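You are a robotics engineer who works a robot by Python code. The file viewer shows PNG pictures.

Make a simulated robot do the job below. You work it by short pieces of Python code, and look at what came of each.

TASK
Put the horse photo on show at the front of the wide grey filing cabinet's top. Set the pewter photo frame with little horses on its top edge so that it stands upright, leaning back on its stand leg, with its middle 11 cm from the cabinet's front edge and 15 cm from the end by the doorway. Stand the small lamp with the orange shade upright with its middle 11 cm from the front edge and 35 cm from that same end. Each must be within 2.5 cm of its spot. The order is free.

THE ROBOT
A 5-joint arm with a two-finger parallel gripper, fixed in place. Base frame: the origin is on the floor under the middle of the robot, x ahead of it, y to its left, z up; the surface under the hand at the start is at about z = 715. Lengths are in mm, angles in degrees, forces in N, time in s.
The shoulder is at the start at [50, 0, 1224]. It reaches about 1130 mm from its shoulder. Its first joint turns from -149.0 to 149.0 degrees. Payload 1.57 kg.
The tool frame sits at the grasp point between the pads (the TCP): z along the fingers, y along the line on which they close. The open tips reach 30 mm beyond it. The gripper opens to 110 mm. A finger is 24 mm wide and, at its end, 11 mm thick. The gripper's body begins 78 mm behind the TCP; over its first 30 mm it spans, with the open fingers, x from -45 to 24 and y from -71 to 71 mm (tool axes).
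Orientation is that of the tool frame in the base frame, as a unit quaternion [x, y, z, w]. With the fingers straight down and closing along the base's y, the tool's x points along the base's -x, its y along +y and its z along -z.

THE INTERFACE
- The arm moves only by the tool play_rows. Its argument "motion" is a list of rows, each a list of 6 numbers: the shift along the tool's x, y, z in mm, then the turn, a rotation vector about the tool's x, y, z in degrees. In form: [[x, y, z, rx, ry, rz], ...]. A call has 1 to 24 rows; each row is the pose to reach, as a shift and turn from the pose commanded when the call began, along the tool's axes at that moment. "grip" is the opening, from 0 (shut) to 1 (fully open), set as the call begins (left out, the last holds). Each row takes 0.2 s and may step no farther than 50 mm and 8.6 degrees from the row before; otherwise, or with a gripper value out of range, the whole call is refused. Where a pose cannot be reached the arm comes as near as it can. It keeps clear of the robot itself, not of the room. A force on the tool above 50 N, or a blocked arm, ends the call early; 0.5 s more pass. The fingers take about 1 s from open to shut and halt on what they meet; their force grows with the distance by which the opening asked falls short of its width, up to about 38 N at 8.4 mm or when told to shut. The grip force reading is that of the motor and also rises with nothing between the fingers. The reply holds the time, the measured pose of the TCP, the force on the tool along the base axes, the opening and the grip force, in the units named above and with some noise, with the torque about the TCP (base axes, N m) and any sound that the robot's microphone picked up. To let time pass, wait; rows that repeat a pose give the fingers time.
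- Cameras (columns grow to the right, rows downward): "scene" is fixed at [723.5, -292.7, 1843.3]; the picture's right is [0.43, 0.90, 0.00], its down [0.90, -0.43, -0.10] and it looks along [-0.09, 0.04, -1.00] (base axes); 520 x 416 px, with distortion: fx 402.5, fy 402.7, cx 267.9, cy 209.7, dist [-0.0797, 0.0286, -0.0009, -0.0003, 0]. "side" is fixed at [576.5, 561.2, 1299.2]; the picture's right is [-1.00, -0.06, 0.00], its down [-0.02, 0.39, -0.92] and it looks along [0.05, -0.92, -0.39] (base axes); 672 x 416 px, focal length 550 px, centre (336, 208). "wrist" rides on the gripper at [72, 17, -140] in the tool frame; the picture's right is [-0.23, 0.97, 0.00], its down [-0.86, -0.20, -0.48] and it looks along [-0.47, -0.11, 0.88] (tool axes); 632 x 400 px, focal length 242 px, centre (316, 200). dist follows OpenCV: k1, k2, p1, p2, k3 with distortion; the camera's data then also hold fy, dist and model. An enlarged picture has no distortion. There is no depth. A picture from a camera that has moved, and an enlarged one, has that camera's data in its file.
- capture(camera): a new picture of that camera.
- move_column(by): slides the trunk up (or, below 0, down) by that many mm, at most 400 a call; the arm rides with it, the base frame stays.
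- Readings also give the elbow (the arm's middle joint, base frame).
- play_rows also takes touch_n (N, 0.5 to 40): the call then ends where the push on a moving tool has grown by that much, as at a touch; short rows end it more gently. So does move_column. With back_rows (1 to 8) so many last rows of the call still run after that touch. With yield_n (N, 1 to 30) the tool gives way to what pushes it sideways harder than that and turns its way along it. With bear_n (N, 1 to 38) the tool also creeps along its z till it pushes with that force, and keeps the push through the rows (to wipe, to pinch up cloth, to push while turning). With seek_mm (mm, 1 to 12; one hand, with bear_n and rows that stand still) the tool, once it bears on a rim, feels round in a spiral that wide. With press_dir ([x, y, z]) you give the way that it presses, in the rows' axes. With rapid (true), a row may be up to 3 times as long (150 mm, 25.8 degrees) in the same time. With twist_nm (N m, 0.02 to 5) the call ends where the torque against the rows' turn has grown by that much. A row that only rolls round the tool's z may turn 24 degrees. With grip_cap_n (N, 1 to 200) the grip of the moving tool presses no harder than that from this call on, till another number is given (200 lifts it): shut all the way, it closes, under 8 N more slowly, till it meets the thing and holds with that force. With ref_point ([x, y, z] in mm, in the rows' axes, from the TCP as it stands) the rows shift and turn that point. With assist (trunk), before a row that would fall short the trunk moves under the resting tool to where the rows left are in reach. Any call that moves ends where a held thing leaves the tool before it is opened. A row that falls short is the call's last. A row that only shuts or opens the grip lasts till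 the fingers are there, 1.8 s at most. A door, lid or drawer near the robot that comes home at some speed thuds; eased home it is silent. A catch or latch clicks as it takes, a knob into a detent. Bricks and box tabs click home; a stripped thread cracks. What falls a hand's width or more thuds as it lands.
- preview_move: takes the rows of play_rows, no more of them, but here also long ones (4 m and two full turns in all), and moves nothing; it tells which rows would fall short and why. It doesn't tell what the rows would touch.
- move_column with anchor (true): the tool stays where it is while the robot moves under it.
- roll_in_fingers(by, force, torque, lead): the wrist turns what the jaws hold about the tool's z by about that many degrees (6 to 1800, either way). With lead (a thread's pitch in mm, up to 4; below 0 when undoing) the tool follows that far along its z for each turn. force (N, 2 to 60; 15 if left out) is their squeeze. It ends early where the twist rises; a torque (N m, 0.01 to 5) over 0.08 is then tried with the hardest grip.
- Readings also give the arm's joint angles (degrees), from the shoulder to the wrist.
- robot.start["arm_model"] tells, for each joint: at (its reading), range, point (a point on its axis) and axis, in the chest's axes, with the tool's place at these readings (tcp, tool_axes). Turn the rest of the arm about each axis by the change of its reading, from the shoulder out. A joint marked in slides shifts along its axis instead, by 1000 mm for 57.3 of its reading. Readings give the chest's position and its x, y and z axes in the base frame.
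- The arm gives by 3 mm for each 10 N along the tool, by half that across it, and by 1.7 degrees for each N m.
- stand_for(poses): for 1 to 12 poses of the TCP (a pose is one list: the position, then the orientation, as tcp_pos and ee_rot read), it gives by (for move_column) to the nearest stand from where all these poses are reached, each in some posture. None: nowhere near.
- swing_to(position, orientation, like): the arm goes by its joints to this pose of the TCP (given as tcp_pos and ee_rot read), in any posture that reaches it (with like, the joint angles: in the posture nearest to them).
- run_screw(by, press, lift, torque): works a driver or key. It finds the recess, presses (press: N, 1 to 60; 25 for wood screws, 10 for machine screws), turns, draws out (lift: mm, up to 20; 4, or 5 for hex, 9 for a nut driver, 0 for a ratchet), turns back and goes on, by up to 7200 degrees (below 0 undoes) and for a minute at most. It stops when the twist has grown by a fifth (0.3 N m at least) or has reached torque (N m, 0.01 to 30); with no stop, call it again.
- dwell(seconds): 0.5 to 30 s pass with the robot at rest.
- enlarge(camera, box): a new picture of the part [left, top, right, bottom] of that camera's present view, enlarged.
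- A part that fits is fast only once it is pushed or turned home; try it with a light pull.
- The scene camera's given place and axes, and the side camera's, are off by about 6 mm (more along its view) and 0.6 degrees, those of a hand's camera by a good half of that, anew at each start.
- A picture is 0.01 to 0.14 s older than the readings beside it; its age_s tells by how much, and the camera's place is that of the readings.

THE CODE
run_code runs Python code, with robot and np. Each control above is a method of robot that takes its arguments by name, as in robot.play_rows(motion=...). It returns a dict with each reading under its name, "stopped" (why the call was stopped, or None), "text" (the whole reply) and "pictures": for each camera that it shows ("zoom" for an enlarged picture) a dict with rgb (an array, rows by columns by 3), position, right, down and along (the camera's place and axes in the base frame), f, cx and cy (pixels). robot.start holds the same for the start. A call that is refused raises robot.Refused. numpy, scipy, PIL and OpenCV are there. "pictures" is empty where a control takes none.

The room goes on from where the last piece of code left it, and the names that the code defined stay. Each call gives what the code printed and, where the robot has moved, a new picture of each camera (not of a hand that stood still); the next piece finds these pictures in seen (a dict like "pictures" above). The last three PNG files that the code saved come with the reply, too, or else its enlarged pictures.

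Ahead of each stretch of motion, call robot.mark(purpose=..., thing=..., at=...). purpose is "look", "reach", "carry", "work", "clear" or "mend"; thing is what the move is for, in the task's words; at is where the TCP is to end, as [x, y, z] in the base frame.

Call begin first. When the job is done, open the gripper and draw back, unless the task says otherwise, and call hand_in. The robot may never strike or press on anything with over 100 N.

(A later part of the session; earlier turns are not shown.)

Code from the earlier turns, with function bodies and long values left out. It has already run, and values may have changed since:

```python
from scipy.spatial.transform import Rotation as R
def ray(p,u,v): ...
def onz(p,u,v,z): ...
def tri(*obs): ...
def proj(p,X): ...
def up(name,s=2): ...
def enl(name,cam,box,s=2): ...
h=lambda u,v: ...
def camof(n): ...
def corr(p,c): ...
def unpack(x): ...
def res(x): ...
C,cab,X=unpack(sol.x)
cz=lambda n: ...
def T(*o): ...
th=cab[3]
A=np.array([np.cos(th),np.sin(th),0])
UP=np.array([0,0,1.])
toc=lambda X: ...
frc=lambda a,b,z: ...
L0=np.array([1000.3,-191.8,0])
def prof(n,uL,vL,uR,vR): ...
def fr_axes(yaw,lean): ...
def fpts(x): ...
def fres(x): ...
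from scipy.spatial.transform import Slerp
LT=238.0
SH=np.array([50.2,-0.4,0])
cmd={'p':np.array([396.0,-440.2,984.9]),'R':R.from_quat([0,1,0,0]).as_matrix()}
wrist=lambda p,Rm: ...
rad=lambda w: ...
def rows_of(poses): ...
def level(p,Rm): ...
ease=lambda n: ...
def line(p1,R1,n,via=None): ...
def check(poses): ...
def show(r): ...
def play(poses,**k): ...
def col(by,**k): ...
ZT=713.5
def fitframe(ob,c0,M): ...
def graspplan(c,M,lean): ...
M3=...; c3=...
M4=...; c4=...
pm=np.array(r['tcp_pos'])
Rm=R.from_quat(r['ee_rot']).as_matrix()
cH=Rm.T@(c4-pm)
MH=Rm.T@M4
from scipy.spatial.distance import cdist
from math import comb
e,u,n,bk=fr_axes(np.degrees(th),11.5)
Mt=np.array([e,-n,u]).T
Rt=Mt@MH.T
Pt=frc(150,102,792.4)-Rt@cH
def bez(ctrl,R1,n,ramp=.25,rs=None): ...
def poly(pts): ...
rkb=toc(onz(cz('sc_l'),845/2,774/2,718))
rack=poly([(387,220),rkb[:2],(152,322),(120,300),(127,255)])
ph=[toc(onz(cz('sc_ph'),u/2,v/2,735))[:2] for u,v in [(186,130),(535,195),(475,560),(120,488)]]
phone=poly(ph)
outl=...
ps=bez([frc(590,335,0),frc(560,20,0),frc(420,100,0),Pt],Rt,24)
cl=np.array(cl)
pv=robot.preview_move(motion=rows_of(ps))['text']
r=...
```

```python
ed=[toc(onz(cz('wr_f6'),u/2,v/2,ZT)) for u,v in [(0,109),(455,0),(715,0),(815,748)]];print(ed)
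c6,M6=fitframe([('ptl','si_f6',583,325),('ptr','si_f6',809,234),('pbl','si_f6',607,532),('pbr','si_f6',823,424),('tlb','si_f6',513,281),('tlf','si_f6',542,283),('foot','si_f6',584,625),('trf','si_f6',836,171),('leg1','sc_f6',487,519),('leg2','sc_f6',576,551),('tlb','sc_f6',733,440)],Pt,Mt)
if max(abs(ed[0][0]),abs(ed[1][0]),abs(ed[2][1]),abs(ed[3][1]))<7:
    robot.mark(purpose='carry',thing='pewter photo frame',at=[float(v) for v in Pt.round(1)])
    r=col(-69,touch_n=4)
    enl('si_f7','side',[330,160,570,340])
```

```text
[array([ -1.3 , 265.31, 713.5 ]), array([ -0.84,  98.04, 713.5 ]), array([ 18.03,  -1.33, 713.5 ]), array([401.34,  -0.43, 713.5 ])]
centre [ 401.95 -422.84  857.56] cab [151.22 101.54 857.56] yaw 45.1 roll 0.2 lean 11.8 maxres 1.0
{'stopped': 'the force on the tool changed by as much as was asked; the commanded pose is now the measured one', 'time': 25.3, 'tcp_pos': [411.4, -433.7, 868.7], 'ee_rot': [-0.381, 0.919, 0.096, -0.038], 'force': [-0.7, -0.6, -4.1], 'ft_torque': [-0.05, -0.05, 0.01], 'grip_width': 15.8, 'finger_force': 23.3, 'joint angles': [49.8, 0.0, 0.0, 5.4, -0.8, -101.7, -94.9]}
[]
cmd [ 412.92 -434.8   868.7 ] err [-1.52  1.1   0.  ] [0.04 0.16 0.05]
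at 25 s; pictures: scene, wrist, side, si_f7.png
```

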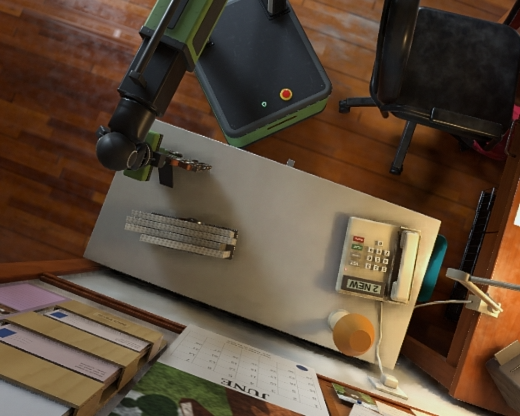

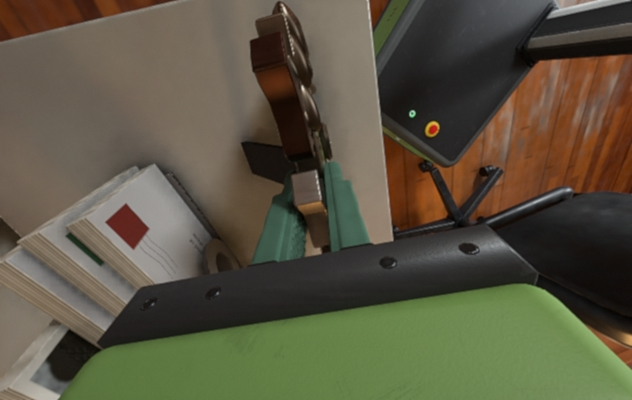

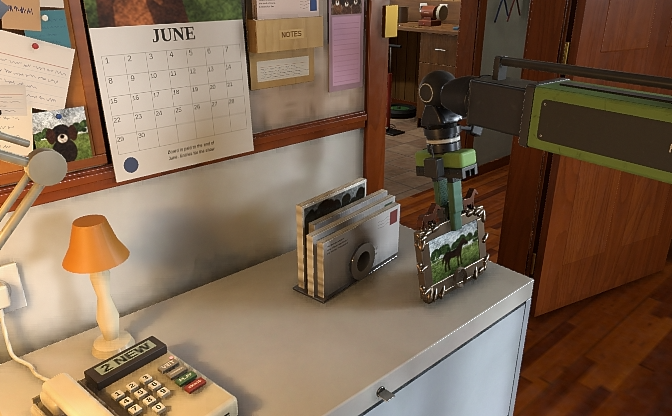

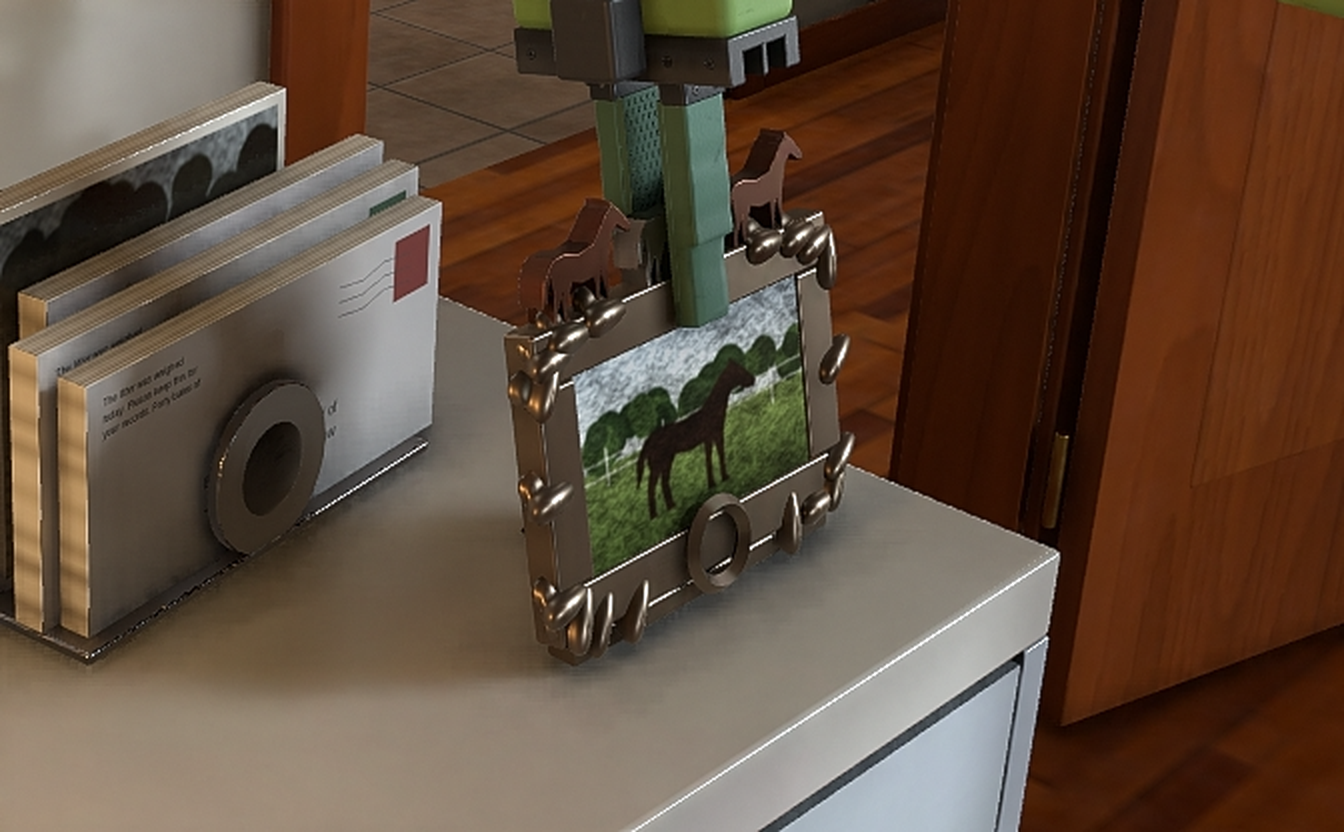

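```python
cmd['p']=np.array(r['tcp_pos']);cmd['R']=R.from_quat(r['ee_rot']).as_matrix()
r=col(-2)
robot.mark(purpose='clear',thing='pewter photo frame',at=[float(v) for v in cmd['p'].round(1)])
r=play([(cmd['p'],cmd['R'])],grip=0.7)
enl('si_f7','side',[330,160,570,340]);enl('sc_f7','scene',[80,100,240,228]);enl('sc_lamp2','scene',[305,285,400,361])
```

```text
{'stopped': None, 'time': 26.0, 'tcp_pos': [412.2, -433.4, 866.8], 'ee_rot': [-0.381, 0.919, 0.097, -0.038], 'force': [2.0, -1.7, 6.0], 'ft_torque': [-0.22, 0.26, 0.02], 'grip_width': 15.8, 'finger_force': 23.0, 'joint angles': [49.8, 0.0, 0.0, 5.4, -0.8, -101.9, -94.9]}
[]
cmd [ 411.4 -433.7  866.7] err [0.8 0.3 0.1] [ 0.11  0.04 -0.  ]
{'stopped': None, 'time': 27.5, 'tcp_pos': [411.9, -433.5, 866.3], 'ee_rot': [-0.381, 0.919, 0.096, -0.038], 'force': [0.3, 0.6, 0.1], 'ft_torque': [-0.02, -0.02, 0.0], 'grip_width': 77.0, 'finger_force': 0.1, 'joint angles': [49.8, 0.0, 0.0, 5.4, -0.8, -101.8, -94.9]}
['mean force: [0.0, 0.11, -1.28]', "joints allow a turn about the tool's z of: [260.0, -70.0]"]
cmd [ 411.4 -433.7  866.7] err [ 0.5  0.2 -0.4] [ 0. -0. -0.]
at 28 s; pictures: scene, wrist, side, si_f7.png, sc_f7.png, sc_lamp2.png
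```

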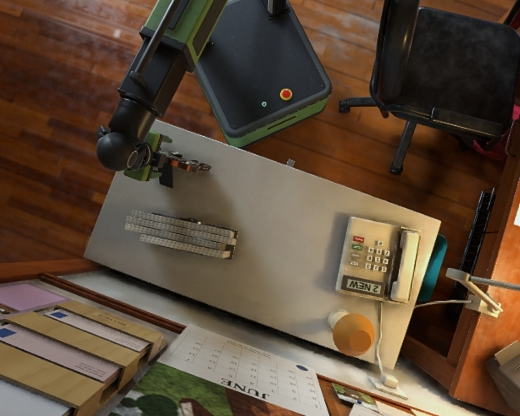

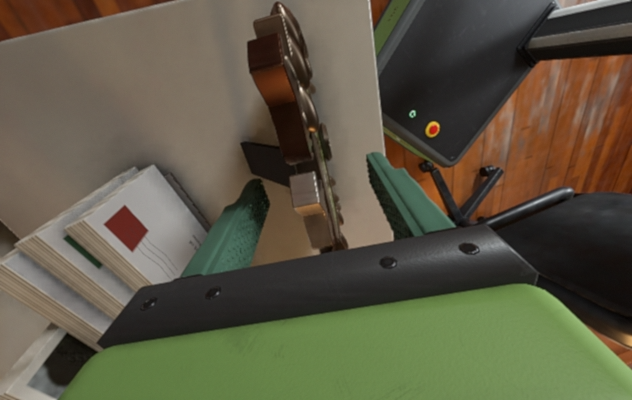

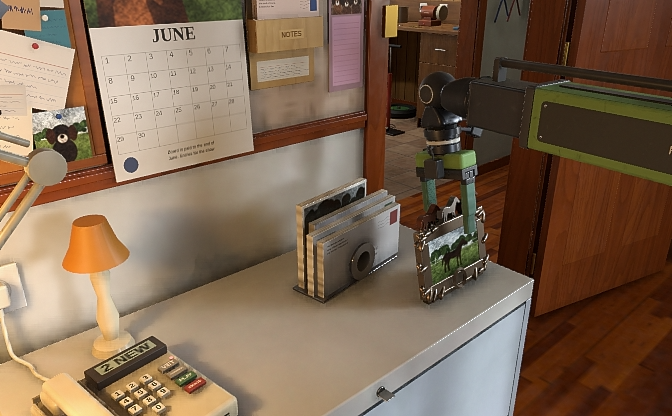

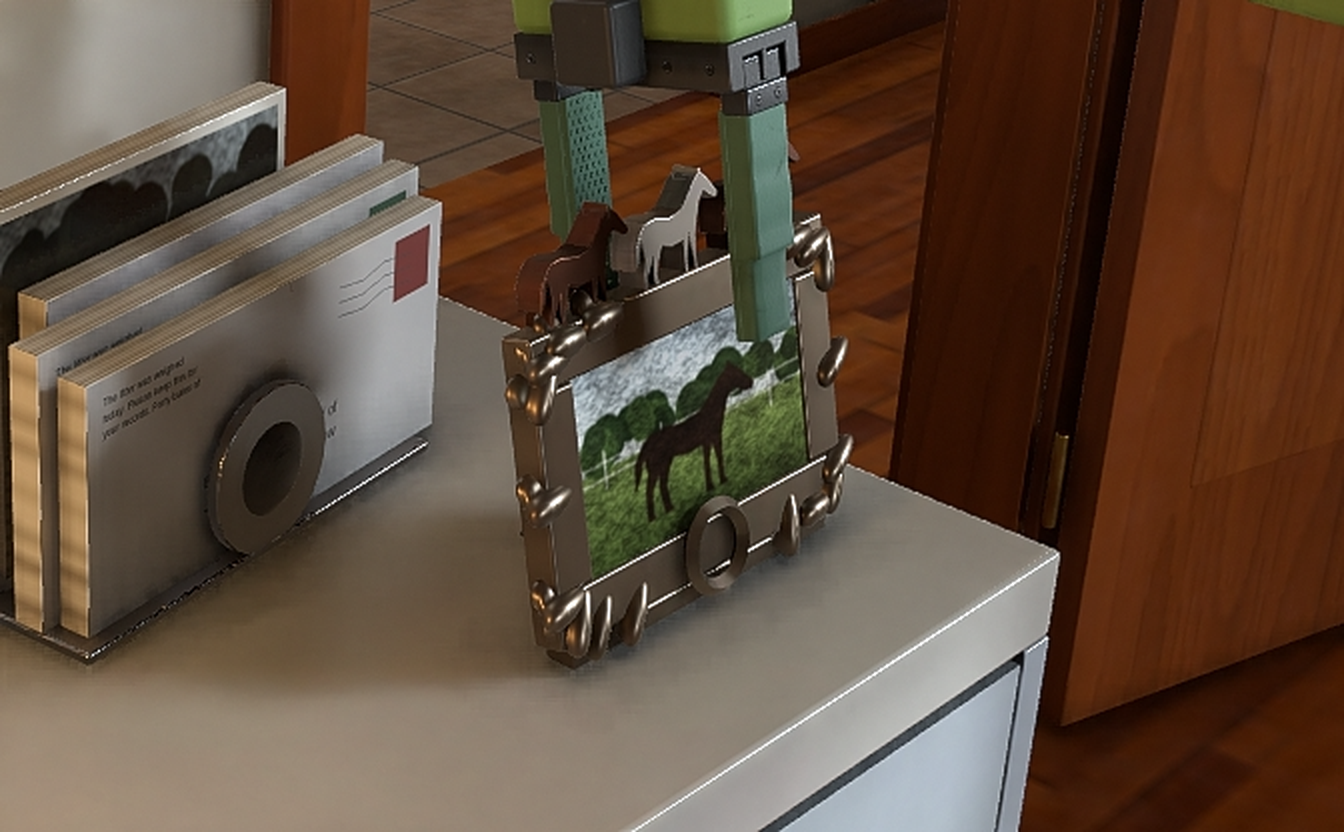

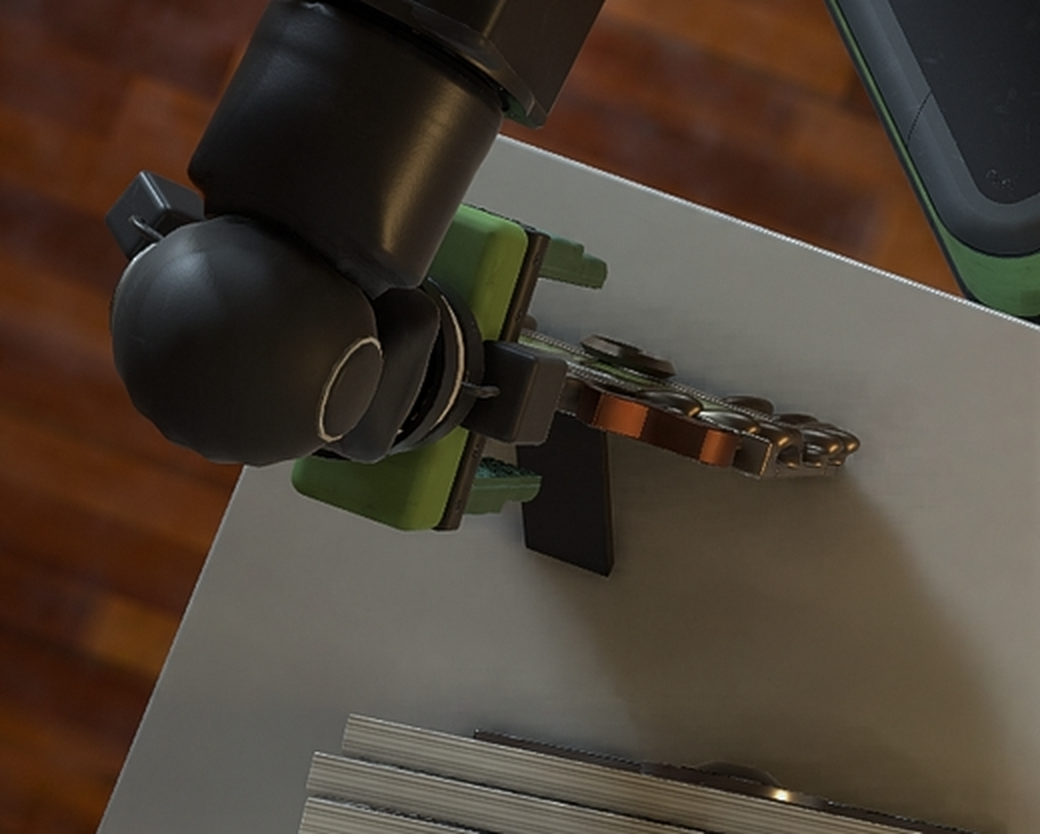

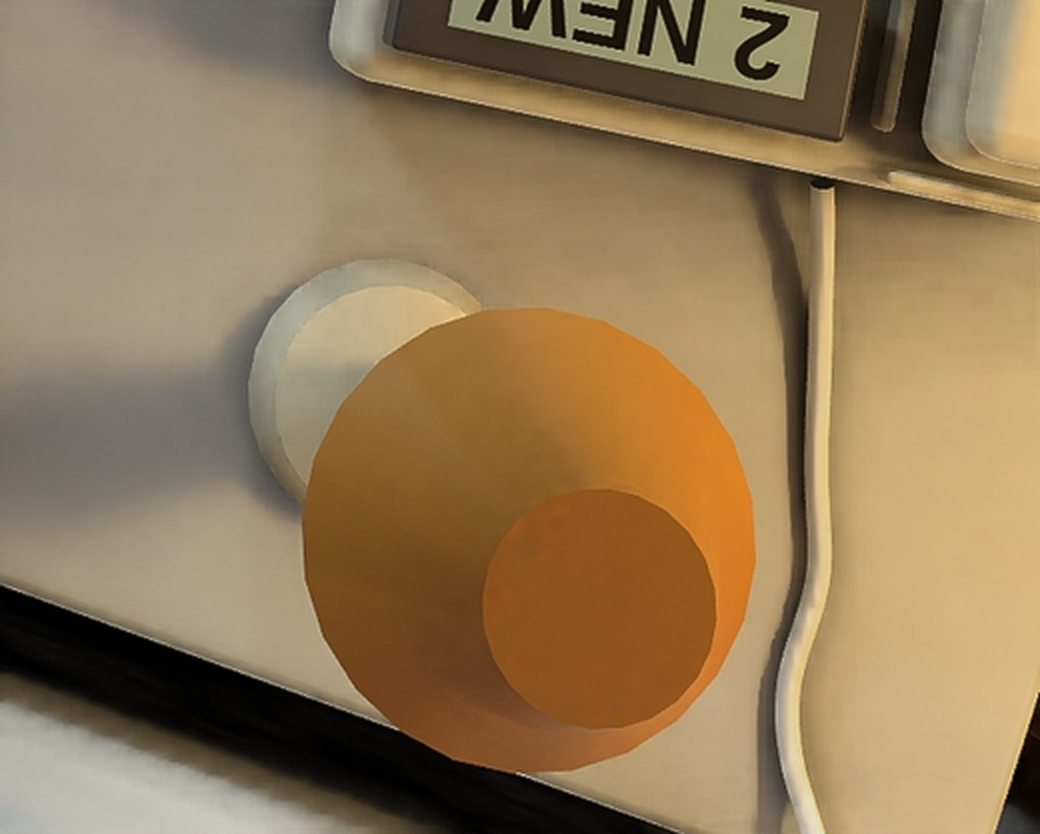

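```python
from scipy.spatial import cKDTree
c7,M7=fitframe([('ptl','si_f7',570,379),('pbl','si_f7',594,579),('pbr','si_f7',809,461),('tlb','si_f7',501,340),('tlf','si_f7',528,342),('foot','si_f7',573,668),('trf','si_f7',820,215),('leg1','sc_f7',526,546),('leg2','sc_f7',609,576),('tlb','sc_f7',759,478)],c6,M6)
def boxpts(lo,hi,st=6):
    g=np.meshgrid(*[np.linspace(a,b,max(2,int((b-a)/st)+1)) for a,b in zip(lo,hi)]);return np.stack([x.ravel() for x in g],1)
def hand(w): return np.concatenate([boxpts((-12,w/2,-78),(12,w/2+15,30)),boxpts((-12,-w/2-15,-78),(12,-w/2,30)),boxpts((-24,-58,-130),(24,58,-78),9),boxpts((-45,-20,-125),(-20,20,-78)),boxpts((54,-1,-160),(92,35,-122),9),boxpts((-40,-40,-280),(40,40,-130),15)])
frpts=c7+np.concatenate([boxpts((-106,-8,-80),(106,14,66)),boxpts((-92,-7,66),(92,7,109)),np.concatenate([np.linspace((x,-8,42),(x,-83,-62),25) for x in(-20,-10,0,10,20)])])@M7.T
cabpts=lambda lo,hi:np.array([frc(*q) for q in boxpts(lo,hi,8)])
rkpts=np.array([frc(a,b,z) for a,b in rack[::2] for z in range(715,905,8)])
def lamppts(c):
    zz=np.arange(713,950,4.);rr=np.interp(zz,[713,725,726,734,774,813,854,880,882,949],[35,31,12,12,18,10,16,8,50,24])
    return np.array([(c[0]+r_*np.cos(a),c[1]+r_*np.sin(a),z) for z,r_ in zip(zz,rr) for a in np.linspace(0,6.28,40)])
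phpts=np.concatenate([cabpts((660,50,713),(895,288,766)),cabpts((810,50,766),(895,262,792))])
trees={k:cKDTree(v) for k,v in dict(frame=frpts,rack=rkpts,lamp=lamppts(L0),phone=phpts).items()}
def clear(poses,H,keys=None):
    pp=[(cmd['p'],cmd['R'])]+poses if False else poses
    return {k:[round(float(t.query(p+H@Rm_.T)[0].min())) for p,Rm_ in pp] for k,t in trees.items() if keys is None or k in keys}
def side_R(az,pitch):
    a=np.radians(az);p=np.radians(pitch);h_=np.array([np.cos(a),np.sin(a),0])
    z=np.cos(p)*h_-np.sin(p)*UP;x=np.sin(p)*h_+np.cos(p)*UP;return np.array([x,np.cross(z,x),z]).T,h_
def ik(p,Rm_):
    w=wrist(p,Rm_)-SH;a=np.arctan2(w[1],w[0]);d=np.array([np.cos(a),np.sin(a),0]);rt=np.cross(d,UP);z=Rm_[:,2]
    j6=-np.arccos(z@d);j5=np.arctan2(-(z@rt),-z[2]);x0=R.from_rotvec(d*j5).apply(R.from_rotvec(rt*j6).apply(-UP))
    return np.r_[-np.degrees(a),rad(w+SH),np.degrees([j5,j6,np.arctan2(np.cross(x0,Rm_[:,0])@z,x0@Rm_[:,0])])].round(0)
RL,hL=side_R(-35,18);PL=np.r_[L0[:2],815.];Ppre=PL-100*hL
n=24;tt=(np.arange(n)+.5)/n;v=np.sin(np.pi/2*np.minimum(1,np.minimum(tt/.16,(1-tt)/.3)));ss=np.cumsum(v)/v.sum()
m=18;t2=(np.arange(m)+.5)/m;v2=np.sin(np.pi/2*np.minimum(1,np.minimum(t2,1-t2)/.2));rs=np.r_[np.zeros(n-m),np.cumsum(v2)/v2.sum()]
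w0=wrist(cmd['p'],cmd['R']);w1=wrist(Ppre,RL);w1[2]=w0[2];ctrl=np.array([w0,w0+190*A,w0+330*A,w1])
t=np.linspace(0,1,400);Q=sum(comb(3,i)*((1-t)**(3-i)*t**i)[:,None]*ctrl[i] for i in range(4));s=np.r_[0,np.cumsum(np.linalg.norm(np.diff(Q,axis=0),axis=1))];s/=s[-1]
sl=Slerp([0,1],R.from_matrix([cmd['R'],RL]));ps=[]
for a,b in zip(ss,rs):
    Rm_=sl(min(b,1)).as_matrix();ps.append((np.array([np.interp(a,s,Q[:,j]) for j in range(3)])+LT*Rm_[:,2],Rm_))
print(ik(cmd['p'],cmd['R']))
for q in ps: print(toc(q[0]).round(0),ik(*q))
print(clear(ps,hand(77)));check(ps)
print('down',clear([(np.r_[Ppre[:2],z],RL) for z in (1000,950,900,880,850,815)],hand(77),['lamp','phone']))
print('in',clear([(PL-d*hL,RL) for d in (80,60,40,20,0)],hand(77),['lamp','phone']),ik(PL,RL))
```

```text
centre [ 402.33 -424.32  792.28] cab [150.44 102.85 792.28] yaw 44.8 roll 0.0 lean 12.1 maxres 0.8
[  50.  613.   -1. -102.  -95.]
[156. 116. 867.] [  49.  612.   -1. -102.  -94.]
[172. 116. 867.] [  48.  611.   -0. -102.  -93.]
[195. 116. 867.] [  46.  611.    0. -102.  -91.]
[223. 116. 867.] [  43.  611.    1. -102.  -88.]
[251. 115. 867.] [  40.  612.    1. -102.  -85.]
[278. 114. 867.] [  38.  614.    2. -102.  -83.]
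[303. 117. 866.] [  35.  616.    1. -101.  -81.]
[321. 127. 864.] [ 33. 619.  -1. -98. -83.]
[336. 142. 863.] [ 30. 623.  -5. -95. -85.]
[351. 161. 865.] [ 28. 627.  -9. -91. -88.]
[369. 179. 868.] [ 25. 631. -13. -87. -91.]
[389. 197. 874.] [ 23. 636. -17. -83. -93.]
[412. 213. 882.] [ 20. 640. -21. -79. -96.]
[437. 229. 892.] [ 18. 645. -25. -75. -98.]
[465. 242. 904.] [  15.  649.  -29.  -71. -100.]
[495. 253. 917.] [  13.  654.  -34.  -67. -102.]
[528. 261. 932.] [  11.  659.  -38.  -63. -103.]
[562. 266. 948.] [   8.  664.  -42.  -59. -105.]
[598. 269. 964.] [   6.  669.  -46.  -55. -107.]
[633. 270. 981.] [   4.  673.  -50.  -51. -109.]
[666. 269. 998.] [   3.  677.  -54.  -47. -111.]
[ 694.  267. 1013.] [   1.  680.  -57.  -42. -112.]
[ 713.  265. 1023.] [   1.  682.  -59.  -40. -114.]
[ 720.  264. 1026.] [   0.  683.  -60.  -39. -114.]
{'frame': [25, 25, 28, 27, 27, 28, 42, 50, 56, 65, 78, 98, 124, 154, 187, 223, 259, 295, 328, 357, 385, 406, 419, 424], 'rack': [67, 65, 62, 60, 57, 55, 51, 41, 27, 9, 1, 2, 24, 9, 23, 48, 78, 113, 152, 191, 229, 262, 286, 293], 'lamp': [531, 516, 494, 469, 444, 420, 397, 374, 350, 325, 300, 275, 251, 227, 196, 163, 130, 102, 77, 60, 57, 67, 78, 83], 'phone': [491, 476, 454, 429, 402, 374, 350, 330, 313, 296, 277, 256, 235, 214, 195, 180, 172, 172, 180, 195, 207, 211, 215, 217]}
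max step 39.1 8.0 radius 611 683
every row is in reach
down {'lamp': [68, 49, 33, 29, 44, 67], 'phone': [191, 142, 95, 77, 53, 29]}
in {'lamp': [50, 37, 27, 24, 26], 'phone': [30, 30, 30, 30, 30]} [   5.  767.  -57.  -35. -118.]
at 28 s; pictures: scene, wrist, side
```

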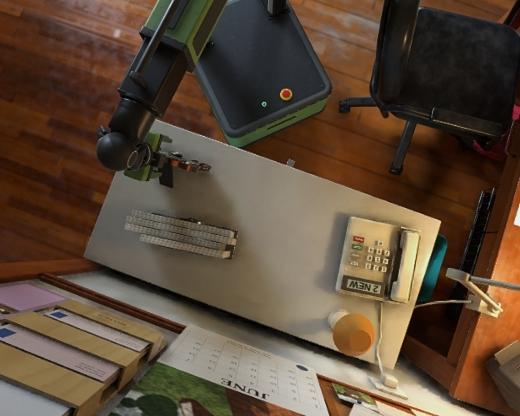

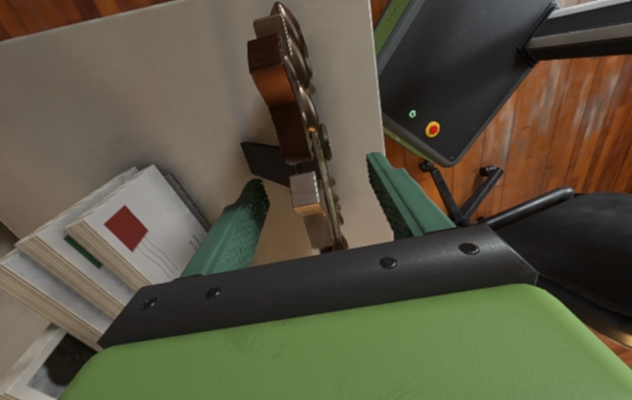

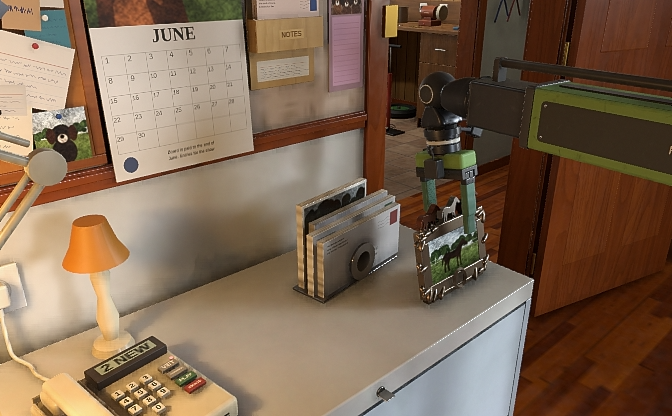

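```python
p0=cmd['p'];ctrl=np.array([p0,p0+300*A,p0+400*A,Ppre]);ctrl[:,2]=0
Q=sum(comb(3,i)*((1-t)**(3-i)*t**i)[:,None]*ctrl[i] for i in range(4));s=np.r_[0,np.cumsum(np.linalg.norm(np.diff(Q,axis=0),axis=1))];s/=s[-1]
ps=[level(np.array([np.interp(a,s,Q[:,j]) for j in range(3)]),sl(min(b,1)).as_matrix()) for a,b in zip(ss,rs)]
for q in ps[::2]: print(toc(q[0]).round(0),ik(*q))
cl=clear(ps,hand(77));print(cl);check(ps)
pv=robot.preview_move(motion=rows_of(ps))['text']
if 'every row' in pv and min(cl['frame'])>=22 and min(cl['rack'])>=38 and min(cl['lamp'])>40:
    robot.mark(purpose='reach',thing='small lamp with the orange shade',at=[float(v) for v in PL.round(1)])
    r=play(ps)
```

```text
[156. 116. 867.] [  49.  612.   -1. -102.  -94.]
[200. 116. 867.] [  45.  611.    0. -102.  -90.]
[260. 116. 867.] [  40.  614.    1. -102.  -84.]
[321. 117. 866.] [  34.  620.    1. -101.  -80.]
[381. 120. 863.] [ 26. 616.  -5. -95. -80.]
[442. 127. 868.] [ 17. 613. -13. -89. -83.]
[501. 139. 882.] [ 10. 620. -23. -83. -86.]
[559. 158. 904.] [  4. 635. -32. -77. -90.]
[613. 185. 932.] [  1. 654. -41. -69. -95.]
[662. 217. 964.] [  -1.  673.  -49.  -60. -101.]
[698. 245. 998.] [  -1.  682.  -56.  -49. -108.]
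[ 718.  262. 1023.] [   0.  683.  -60.  -40. -113.]
{'frame': [25, 25, 28, 28, 28, 35, 57, 81, 105, 127, 150, 174, 198, 224, 250, 279, 310, 343, 375, 400, 413, 420, 423, 424], 'rack': [67, 65, 62, 58, 55, 51, 48, 45, 43, 47, 67, 95, 124, 132, 140, 153, 172, 195, 219, 243, 262, 278, 290, 293], 'lamp': [530, 514, 490, 463, 436, 408, 381, 350, 320, 292, 267, 247, 221, 192, 164, 137, 114, 97, 83, 76, 76, 78, 81, 83], 'phone': [490, 474, 450, 423, 393, 363, 332, 301, 269, 237, 207, 180, 157, 140, 133, 136, 146, 157, 169, 185, 196, 206, 214, 217]}
max step 33.9 8.0 radius 611 683
every row is in reach
{'stopped': None, 'time': 32.7, 'tcp_pos': [919.1, -134.4, 1024.6], 'ee_rot': [0.772, -0.244, 0.56, 0.176], 'force': [-0.1, -0.4, 0.3], 'ft_torque': [0.02, 0.02, -0.03], 'grip_width': 77.0, 'finger_force': 0.1, 'joint angles': [0.5, 0.0, 0.0, 9.4, -59.9, -38.5, -114.3]}
["joints allow a turn about the tool's z of: [280.0, -50.0]"]
cmd [ 918.38 -134.44 1026.08] err [ 0.72  0.04 -1.48] [ 0.14  0.04 -0.02]
at 33 s; pictures: scene, wrist, side
```

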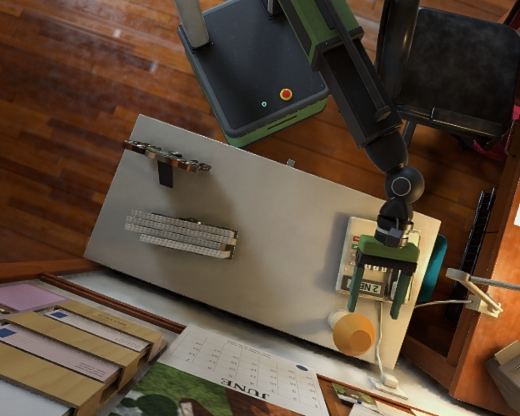

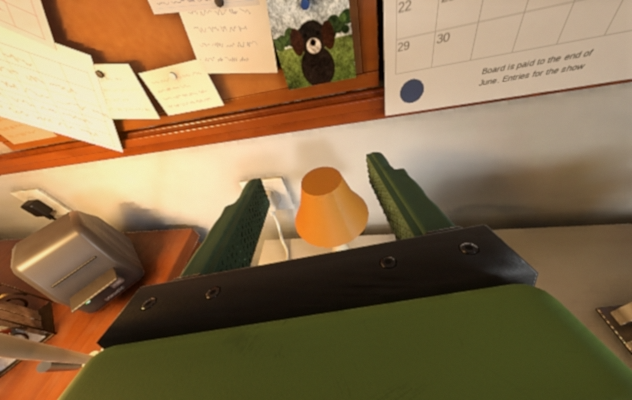

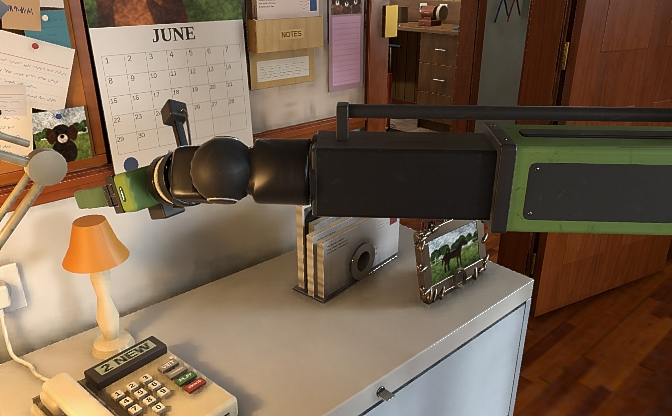

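```python
scn=corr(seen['scene'],C[0]);wn=corr(seen['wrist'],C[2])
ch=[onz(scn,u,v,z) for u,v in [(372,90),(380,105),(386,0)] for z in (750,950)];print(ch)
lp=proj(wn,[1000.2,-191.9,948.9]);print(lp)
if min(c[1] for c in ch)>75 and np.linalg.norm(lp-[321,181])<5:
    robot.mark(purpose='reach',thing='small lamp with the orange shade',at=[float(v) for v in PL.round(1)])
    r=col(816-r['tcp_pos'][2])
    enl('si_l2','side',[0,190,360,413]);enl('sc_l2','scene',[280,230,450,366])
```

```text
[array([456.02, 169.54, 750.  ]), array([506.19,  84.75, 950.  ]), array([504.78, 170.06, 750.  ]), array([545.98,  85.17, 950.  ]), array([226.92, 335.63, 750.  ]), array([319.23, 220.29, 950.  ])]
[321.74 181.6 ]
{'stopped': None, 'time': 35.5, 'tcp_pos': [919.5, -134.4, 817.2], 'ee_rot': [0.771, -0.244, 0.561, 0.176], 'force': [-0.6, 0.2, 0.2], 'ft_torque': [-0.01, 0.02, 0.01], 'grip_width': 77.0, 'finger_force': 0.1, 'joint angles': [0.5, 0.0, 0.0, 9.4, -60.2, -38.4, -114.0]}
[]
cmd [ 918.38 -134.44  817.48] err [ 1.12  0.04 -0.28] [ 0.09 -0.11 -0.02]
at 35 s; pictures: scene, wrist, side, si_l2.png, sc_l2.png
```

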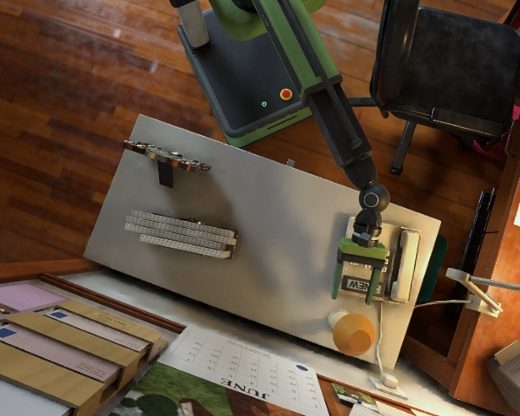

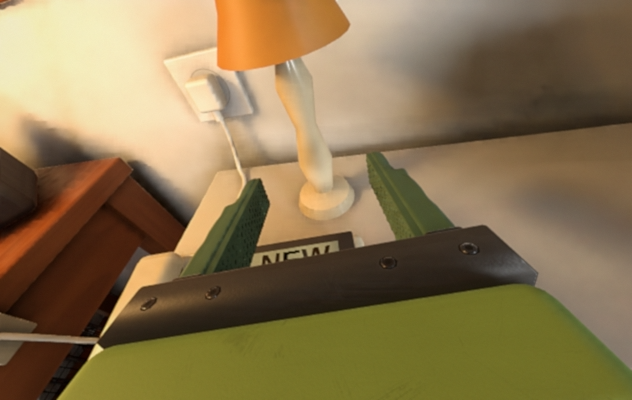

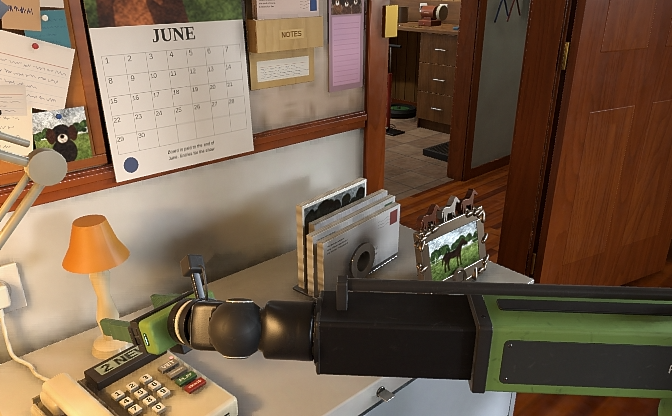

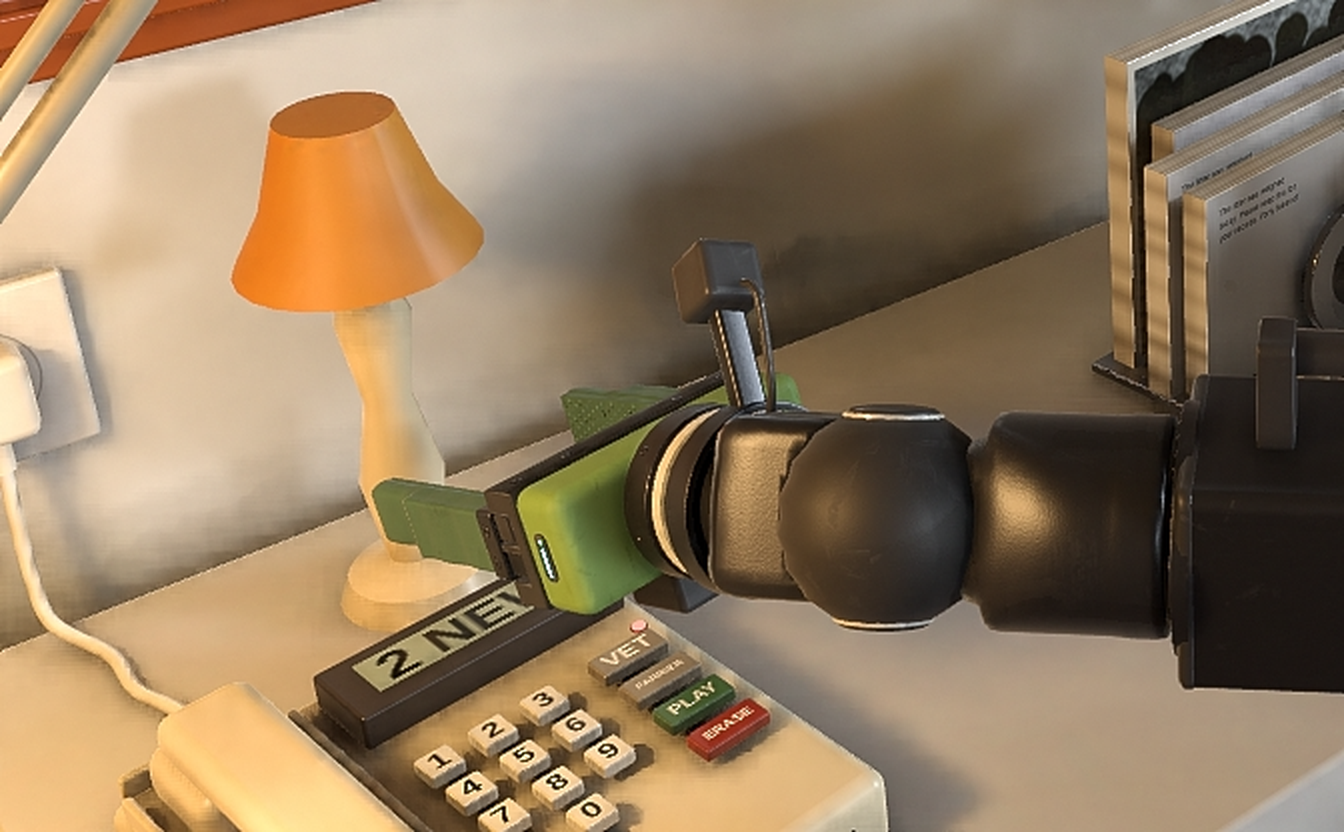

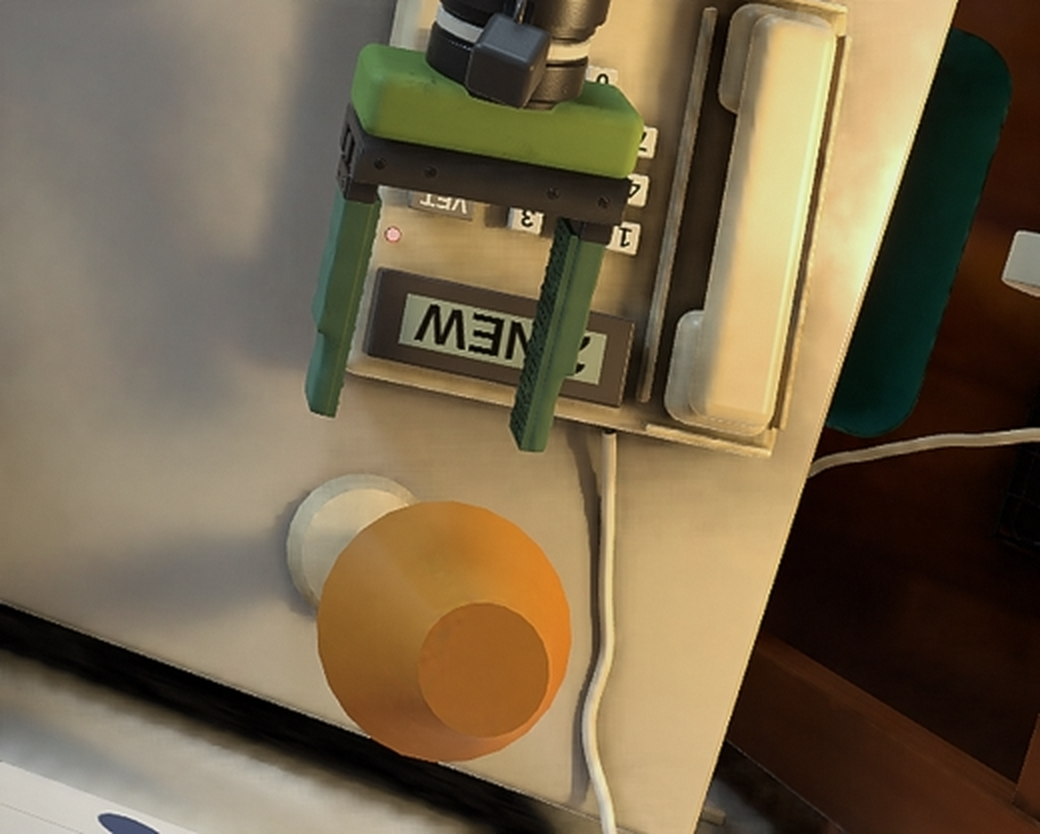

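```python
wn=corr(seen['wrist'],C[2]);print([proj(wn,[1000.1,-191.9,z]) for z in (725,774,813,854)])
PL=np.array([1000.1,-191.9,817.])-np.array([.8,0,0])
ps=line(PL,RL,8)
robot.mark(purpose='reach',thing='small lamp with the orange shade',at=[float(v) for v in PL.round(1)])
r=play(ps)
enl('si_l3','side',[0,190,300,376]);enl('sc_l3','scene',[280,230,450,366])
```

```text
[array([326.19, 191.45]), array([317.32, 159.17]), array([308.3 , 126.31]), array([296.05,  81.69])]
{'stopped': None, 'time': 37.4, 'tcp_pos': [1000.4, -192.8, 816.4], 'ee_rot': [0.773, -0.245, 0.559, 0.175], 'force': [0.2, -0.4, 0.7], 'ft_torque': [0.0, 0.0, -0.02], 'grip_width': 77.0, 'finger_force': 0.1, 'joint angles': [4.8, 0.0, 0.0, 14.2, -56.7, -34.8, -118.1]}
["joints allow a turn about the tool's z of: [290.0, -50.0]"]
cmd [ 999.3  -191.9   817.48] err [ 1.1  -0.9  -1.08] [ 0.34  0.15 -0.03]
at 37 s; pictures: scene, wrist, side, si_l3.png, sc_l3.png
```

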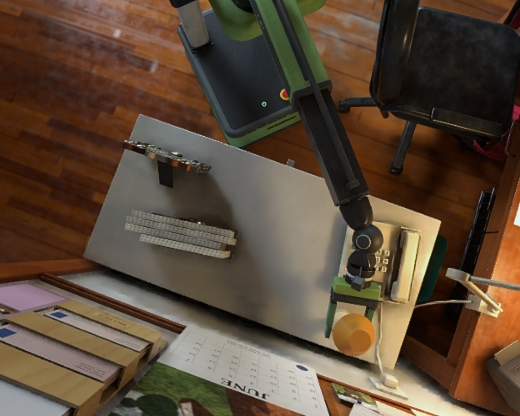

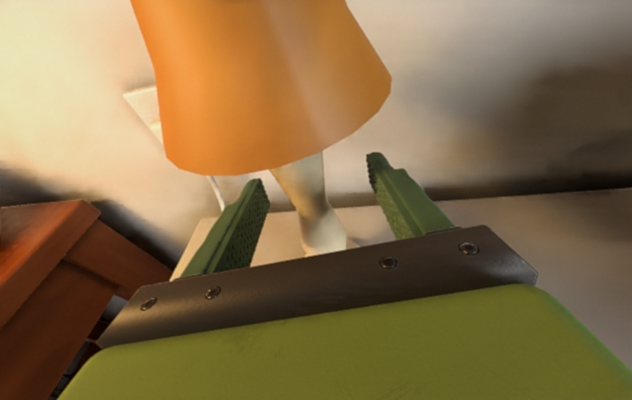

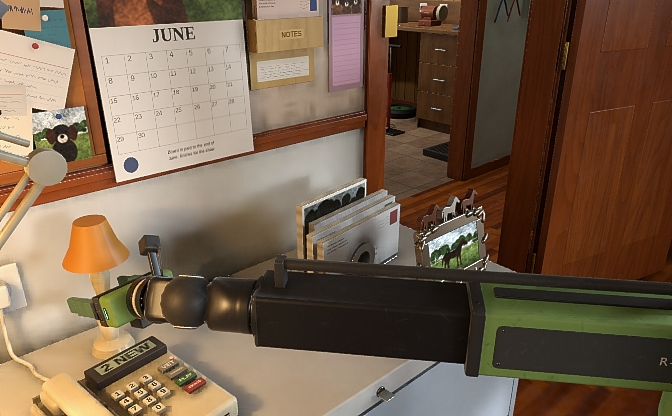

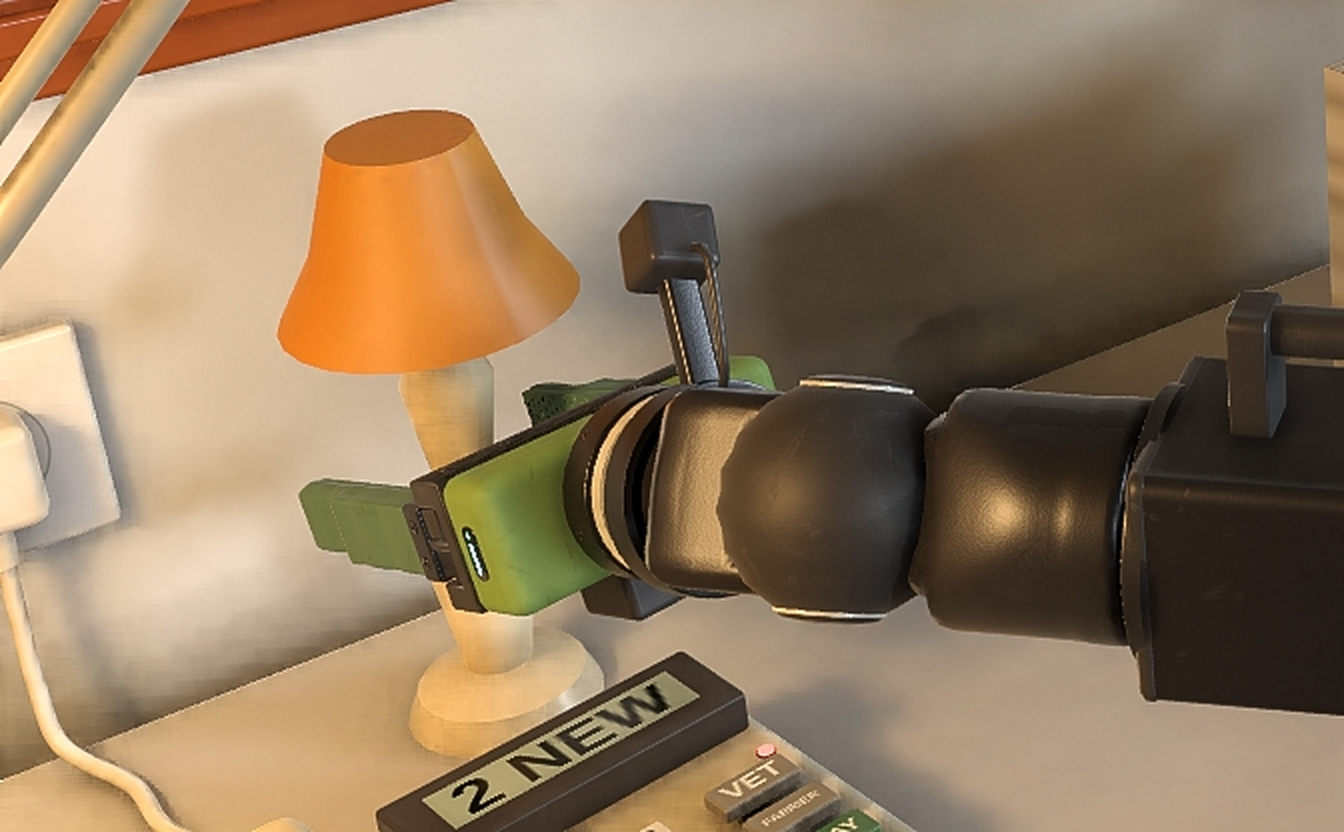

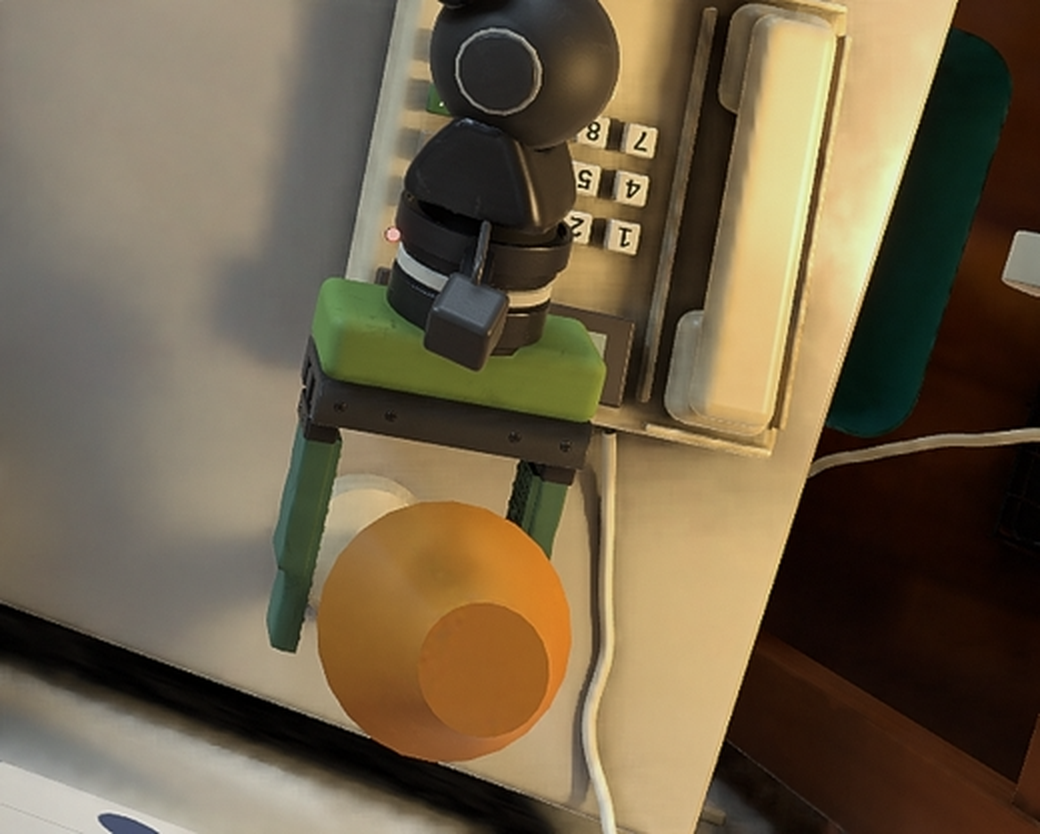

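```python
r=play([(cmd['p'],cmd['R'])],grip=0.0,grip_cap_n=25)
enl('si_l4','side',[0,190,300,376]);enl('sc_l4','scene',[280,230,450,366])
```

```text
{'stopped': None, 'time': 39.5, 'tcp_pos': [1000.3, -192.6, 816.4], 'ee_rot': [0.772, -0.245, 0.559, 0.176], 'force': [0.1, 0.2, 0.9], 'ft_torque': [-0.05, 0.01, -0.03], 'grip_width': 24.0, 'finger_force': 22.2, 'joint angles': [4.8, 0.0, 0.0, 14.2, -56.7, -34.9, -118.2]}
['mean force: [0.12, 0.14, -0.02]', "joints allow a turn about the tool's z of: [290.0, -50.0]"]
cmd [ 999.3  -191.9   817.48] err [ 1.   -0.7  -1.08] [ 0.23  0.11 -0.12]
at 40 s; pictures: scene, wrist, side, si_l4.png, sc_l4.png
```

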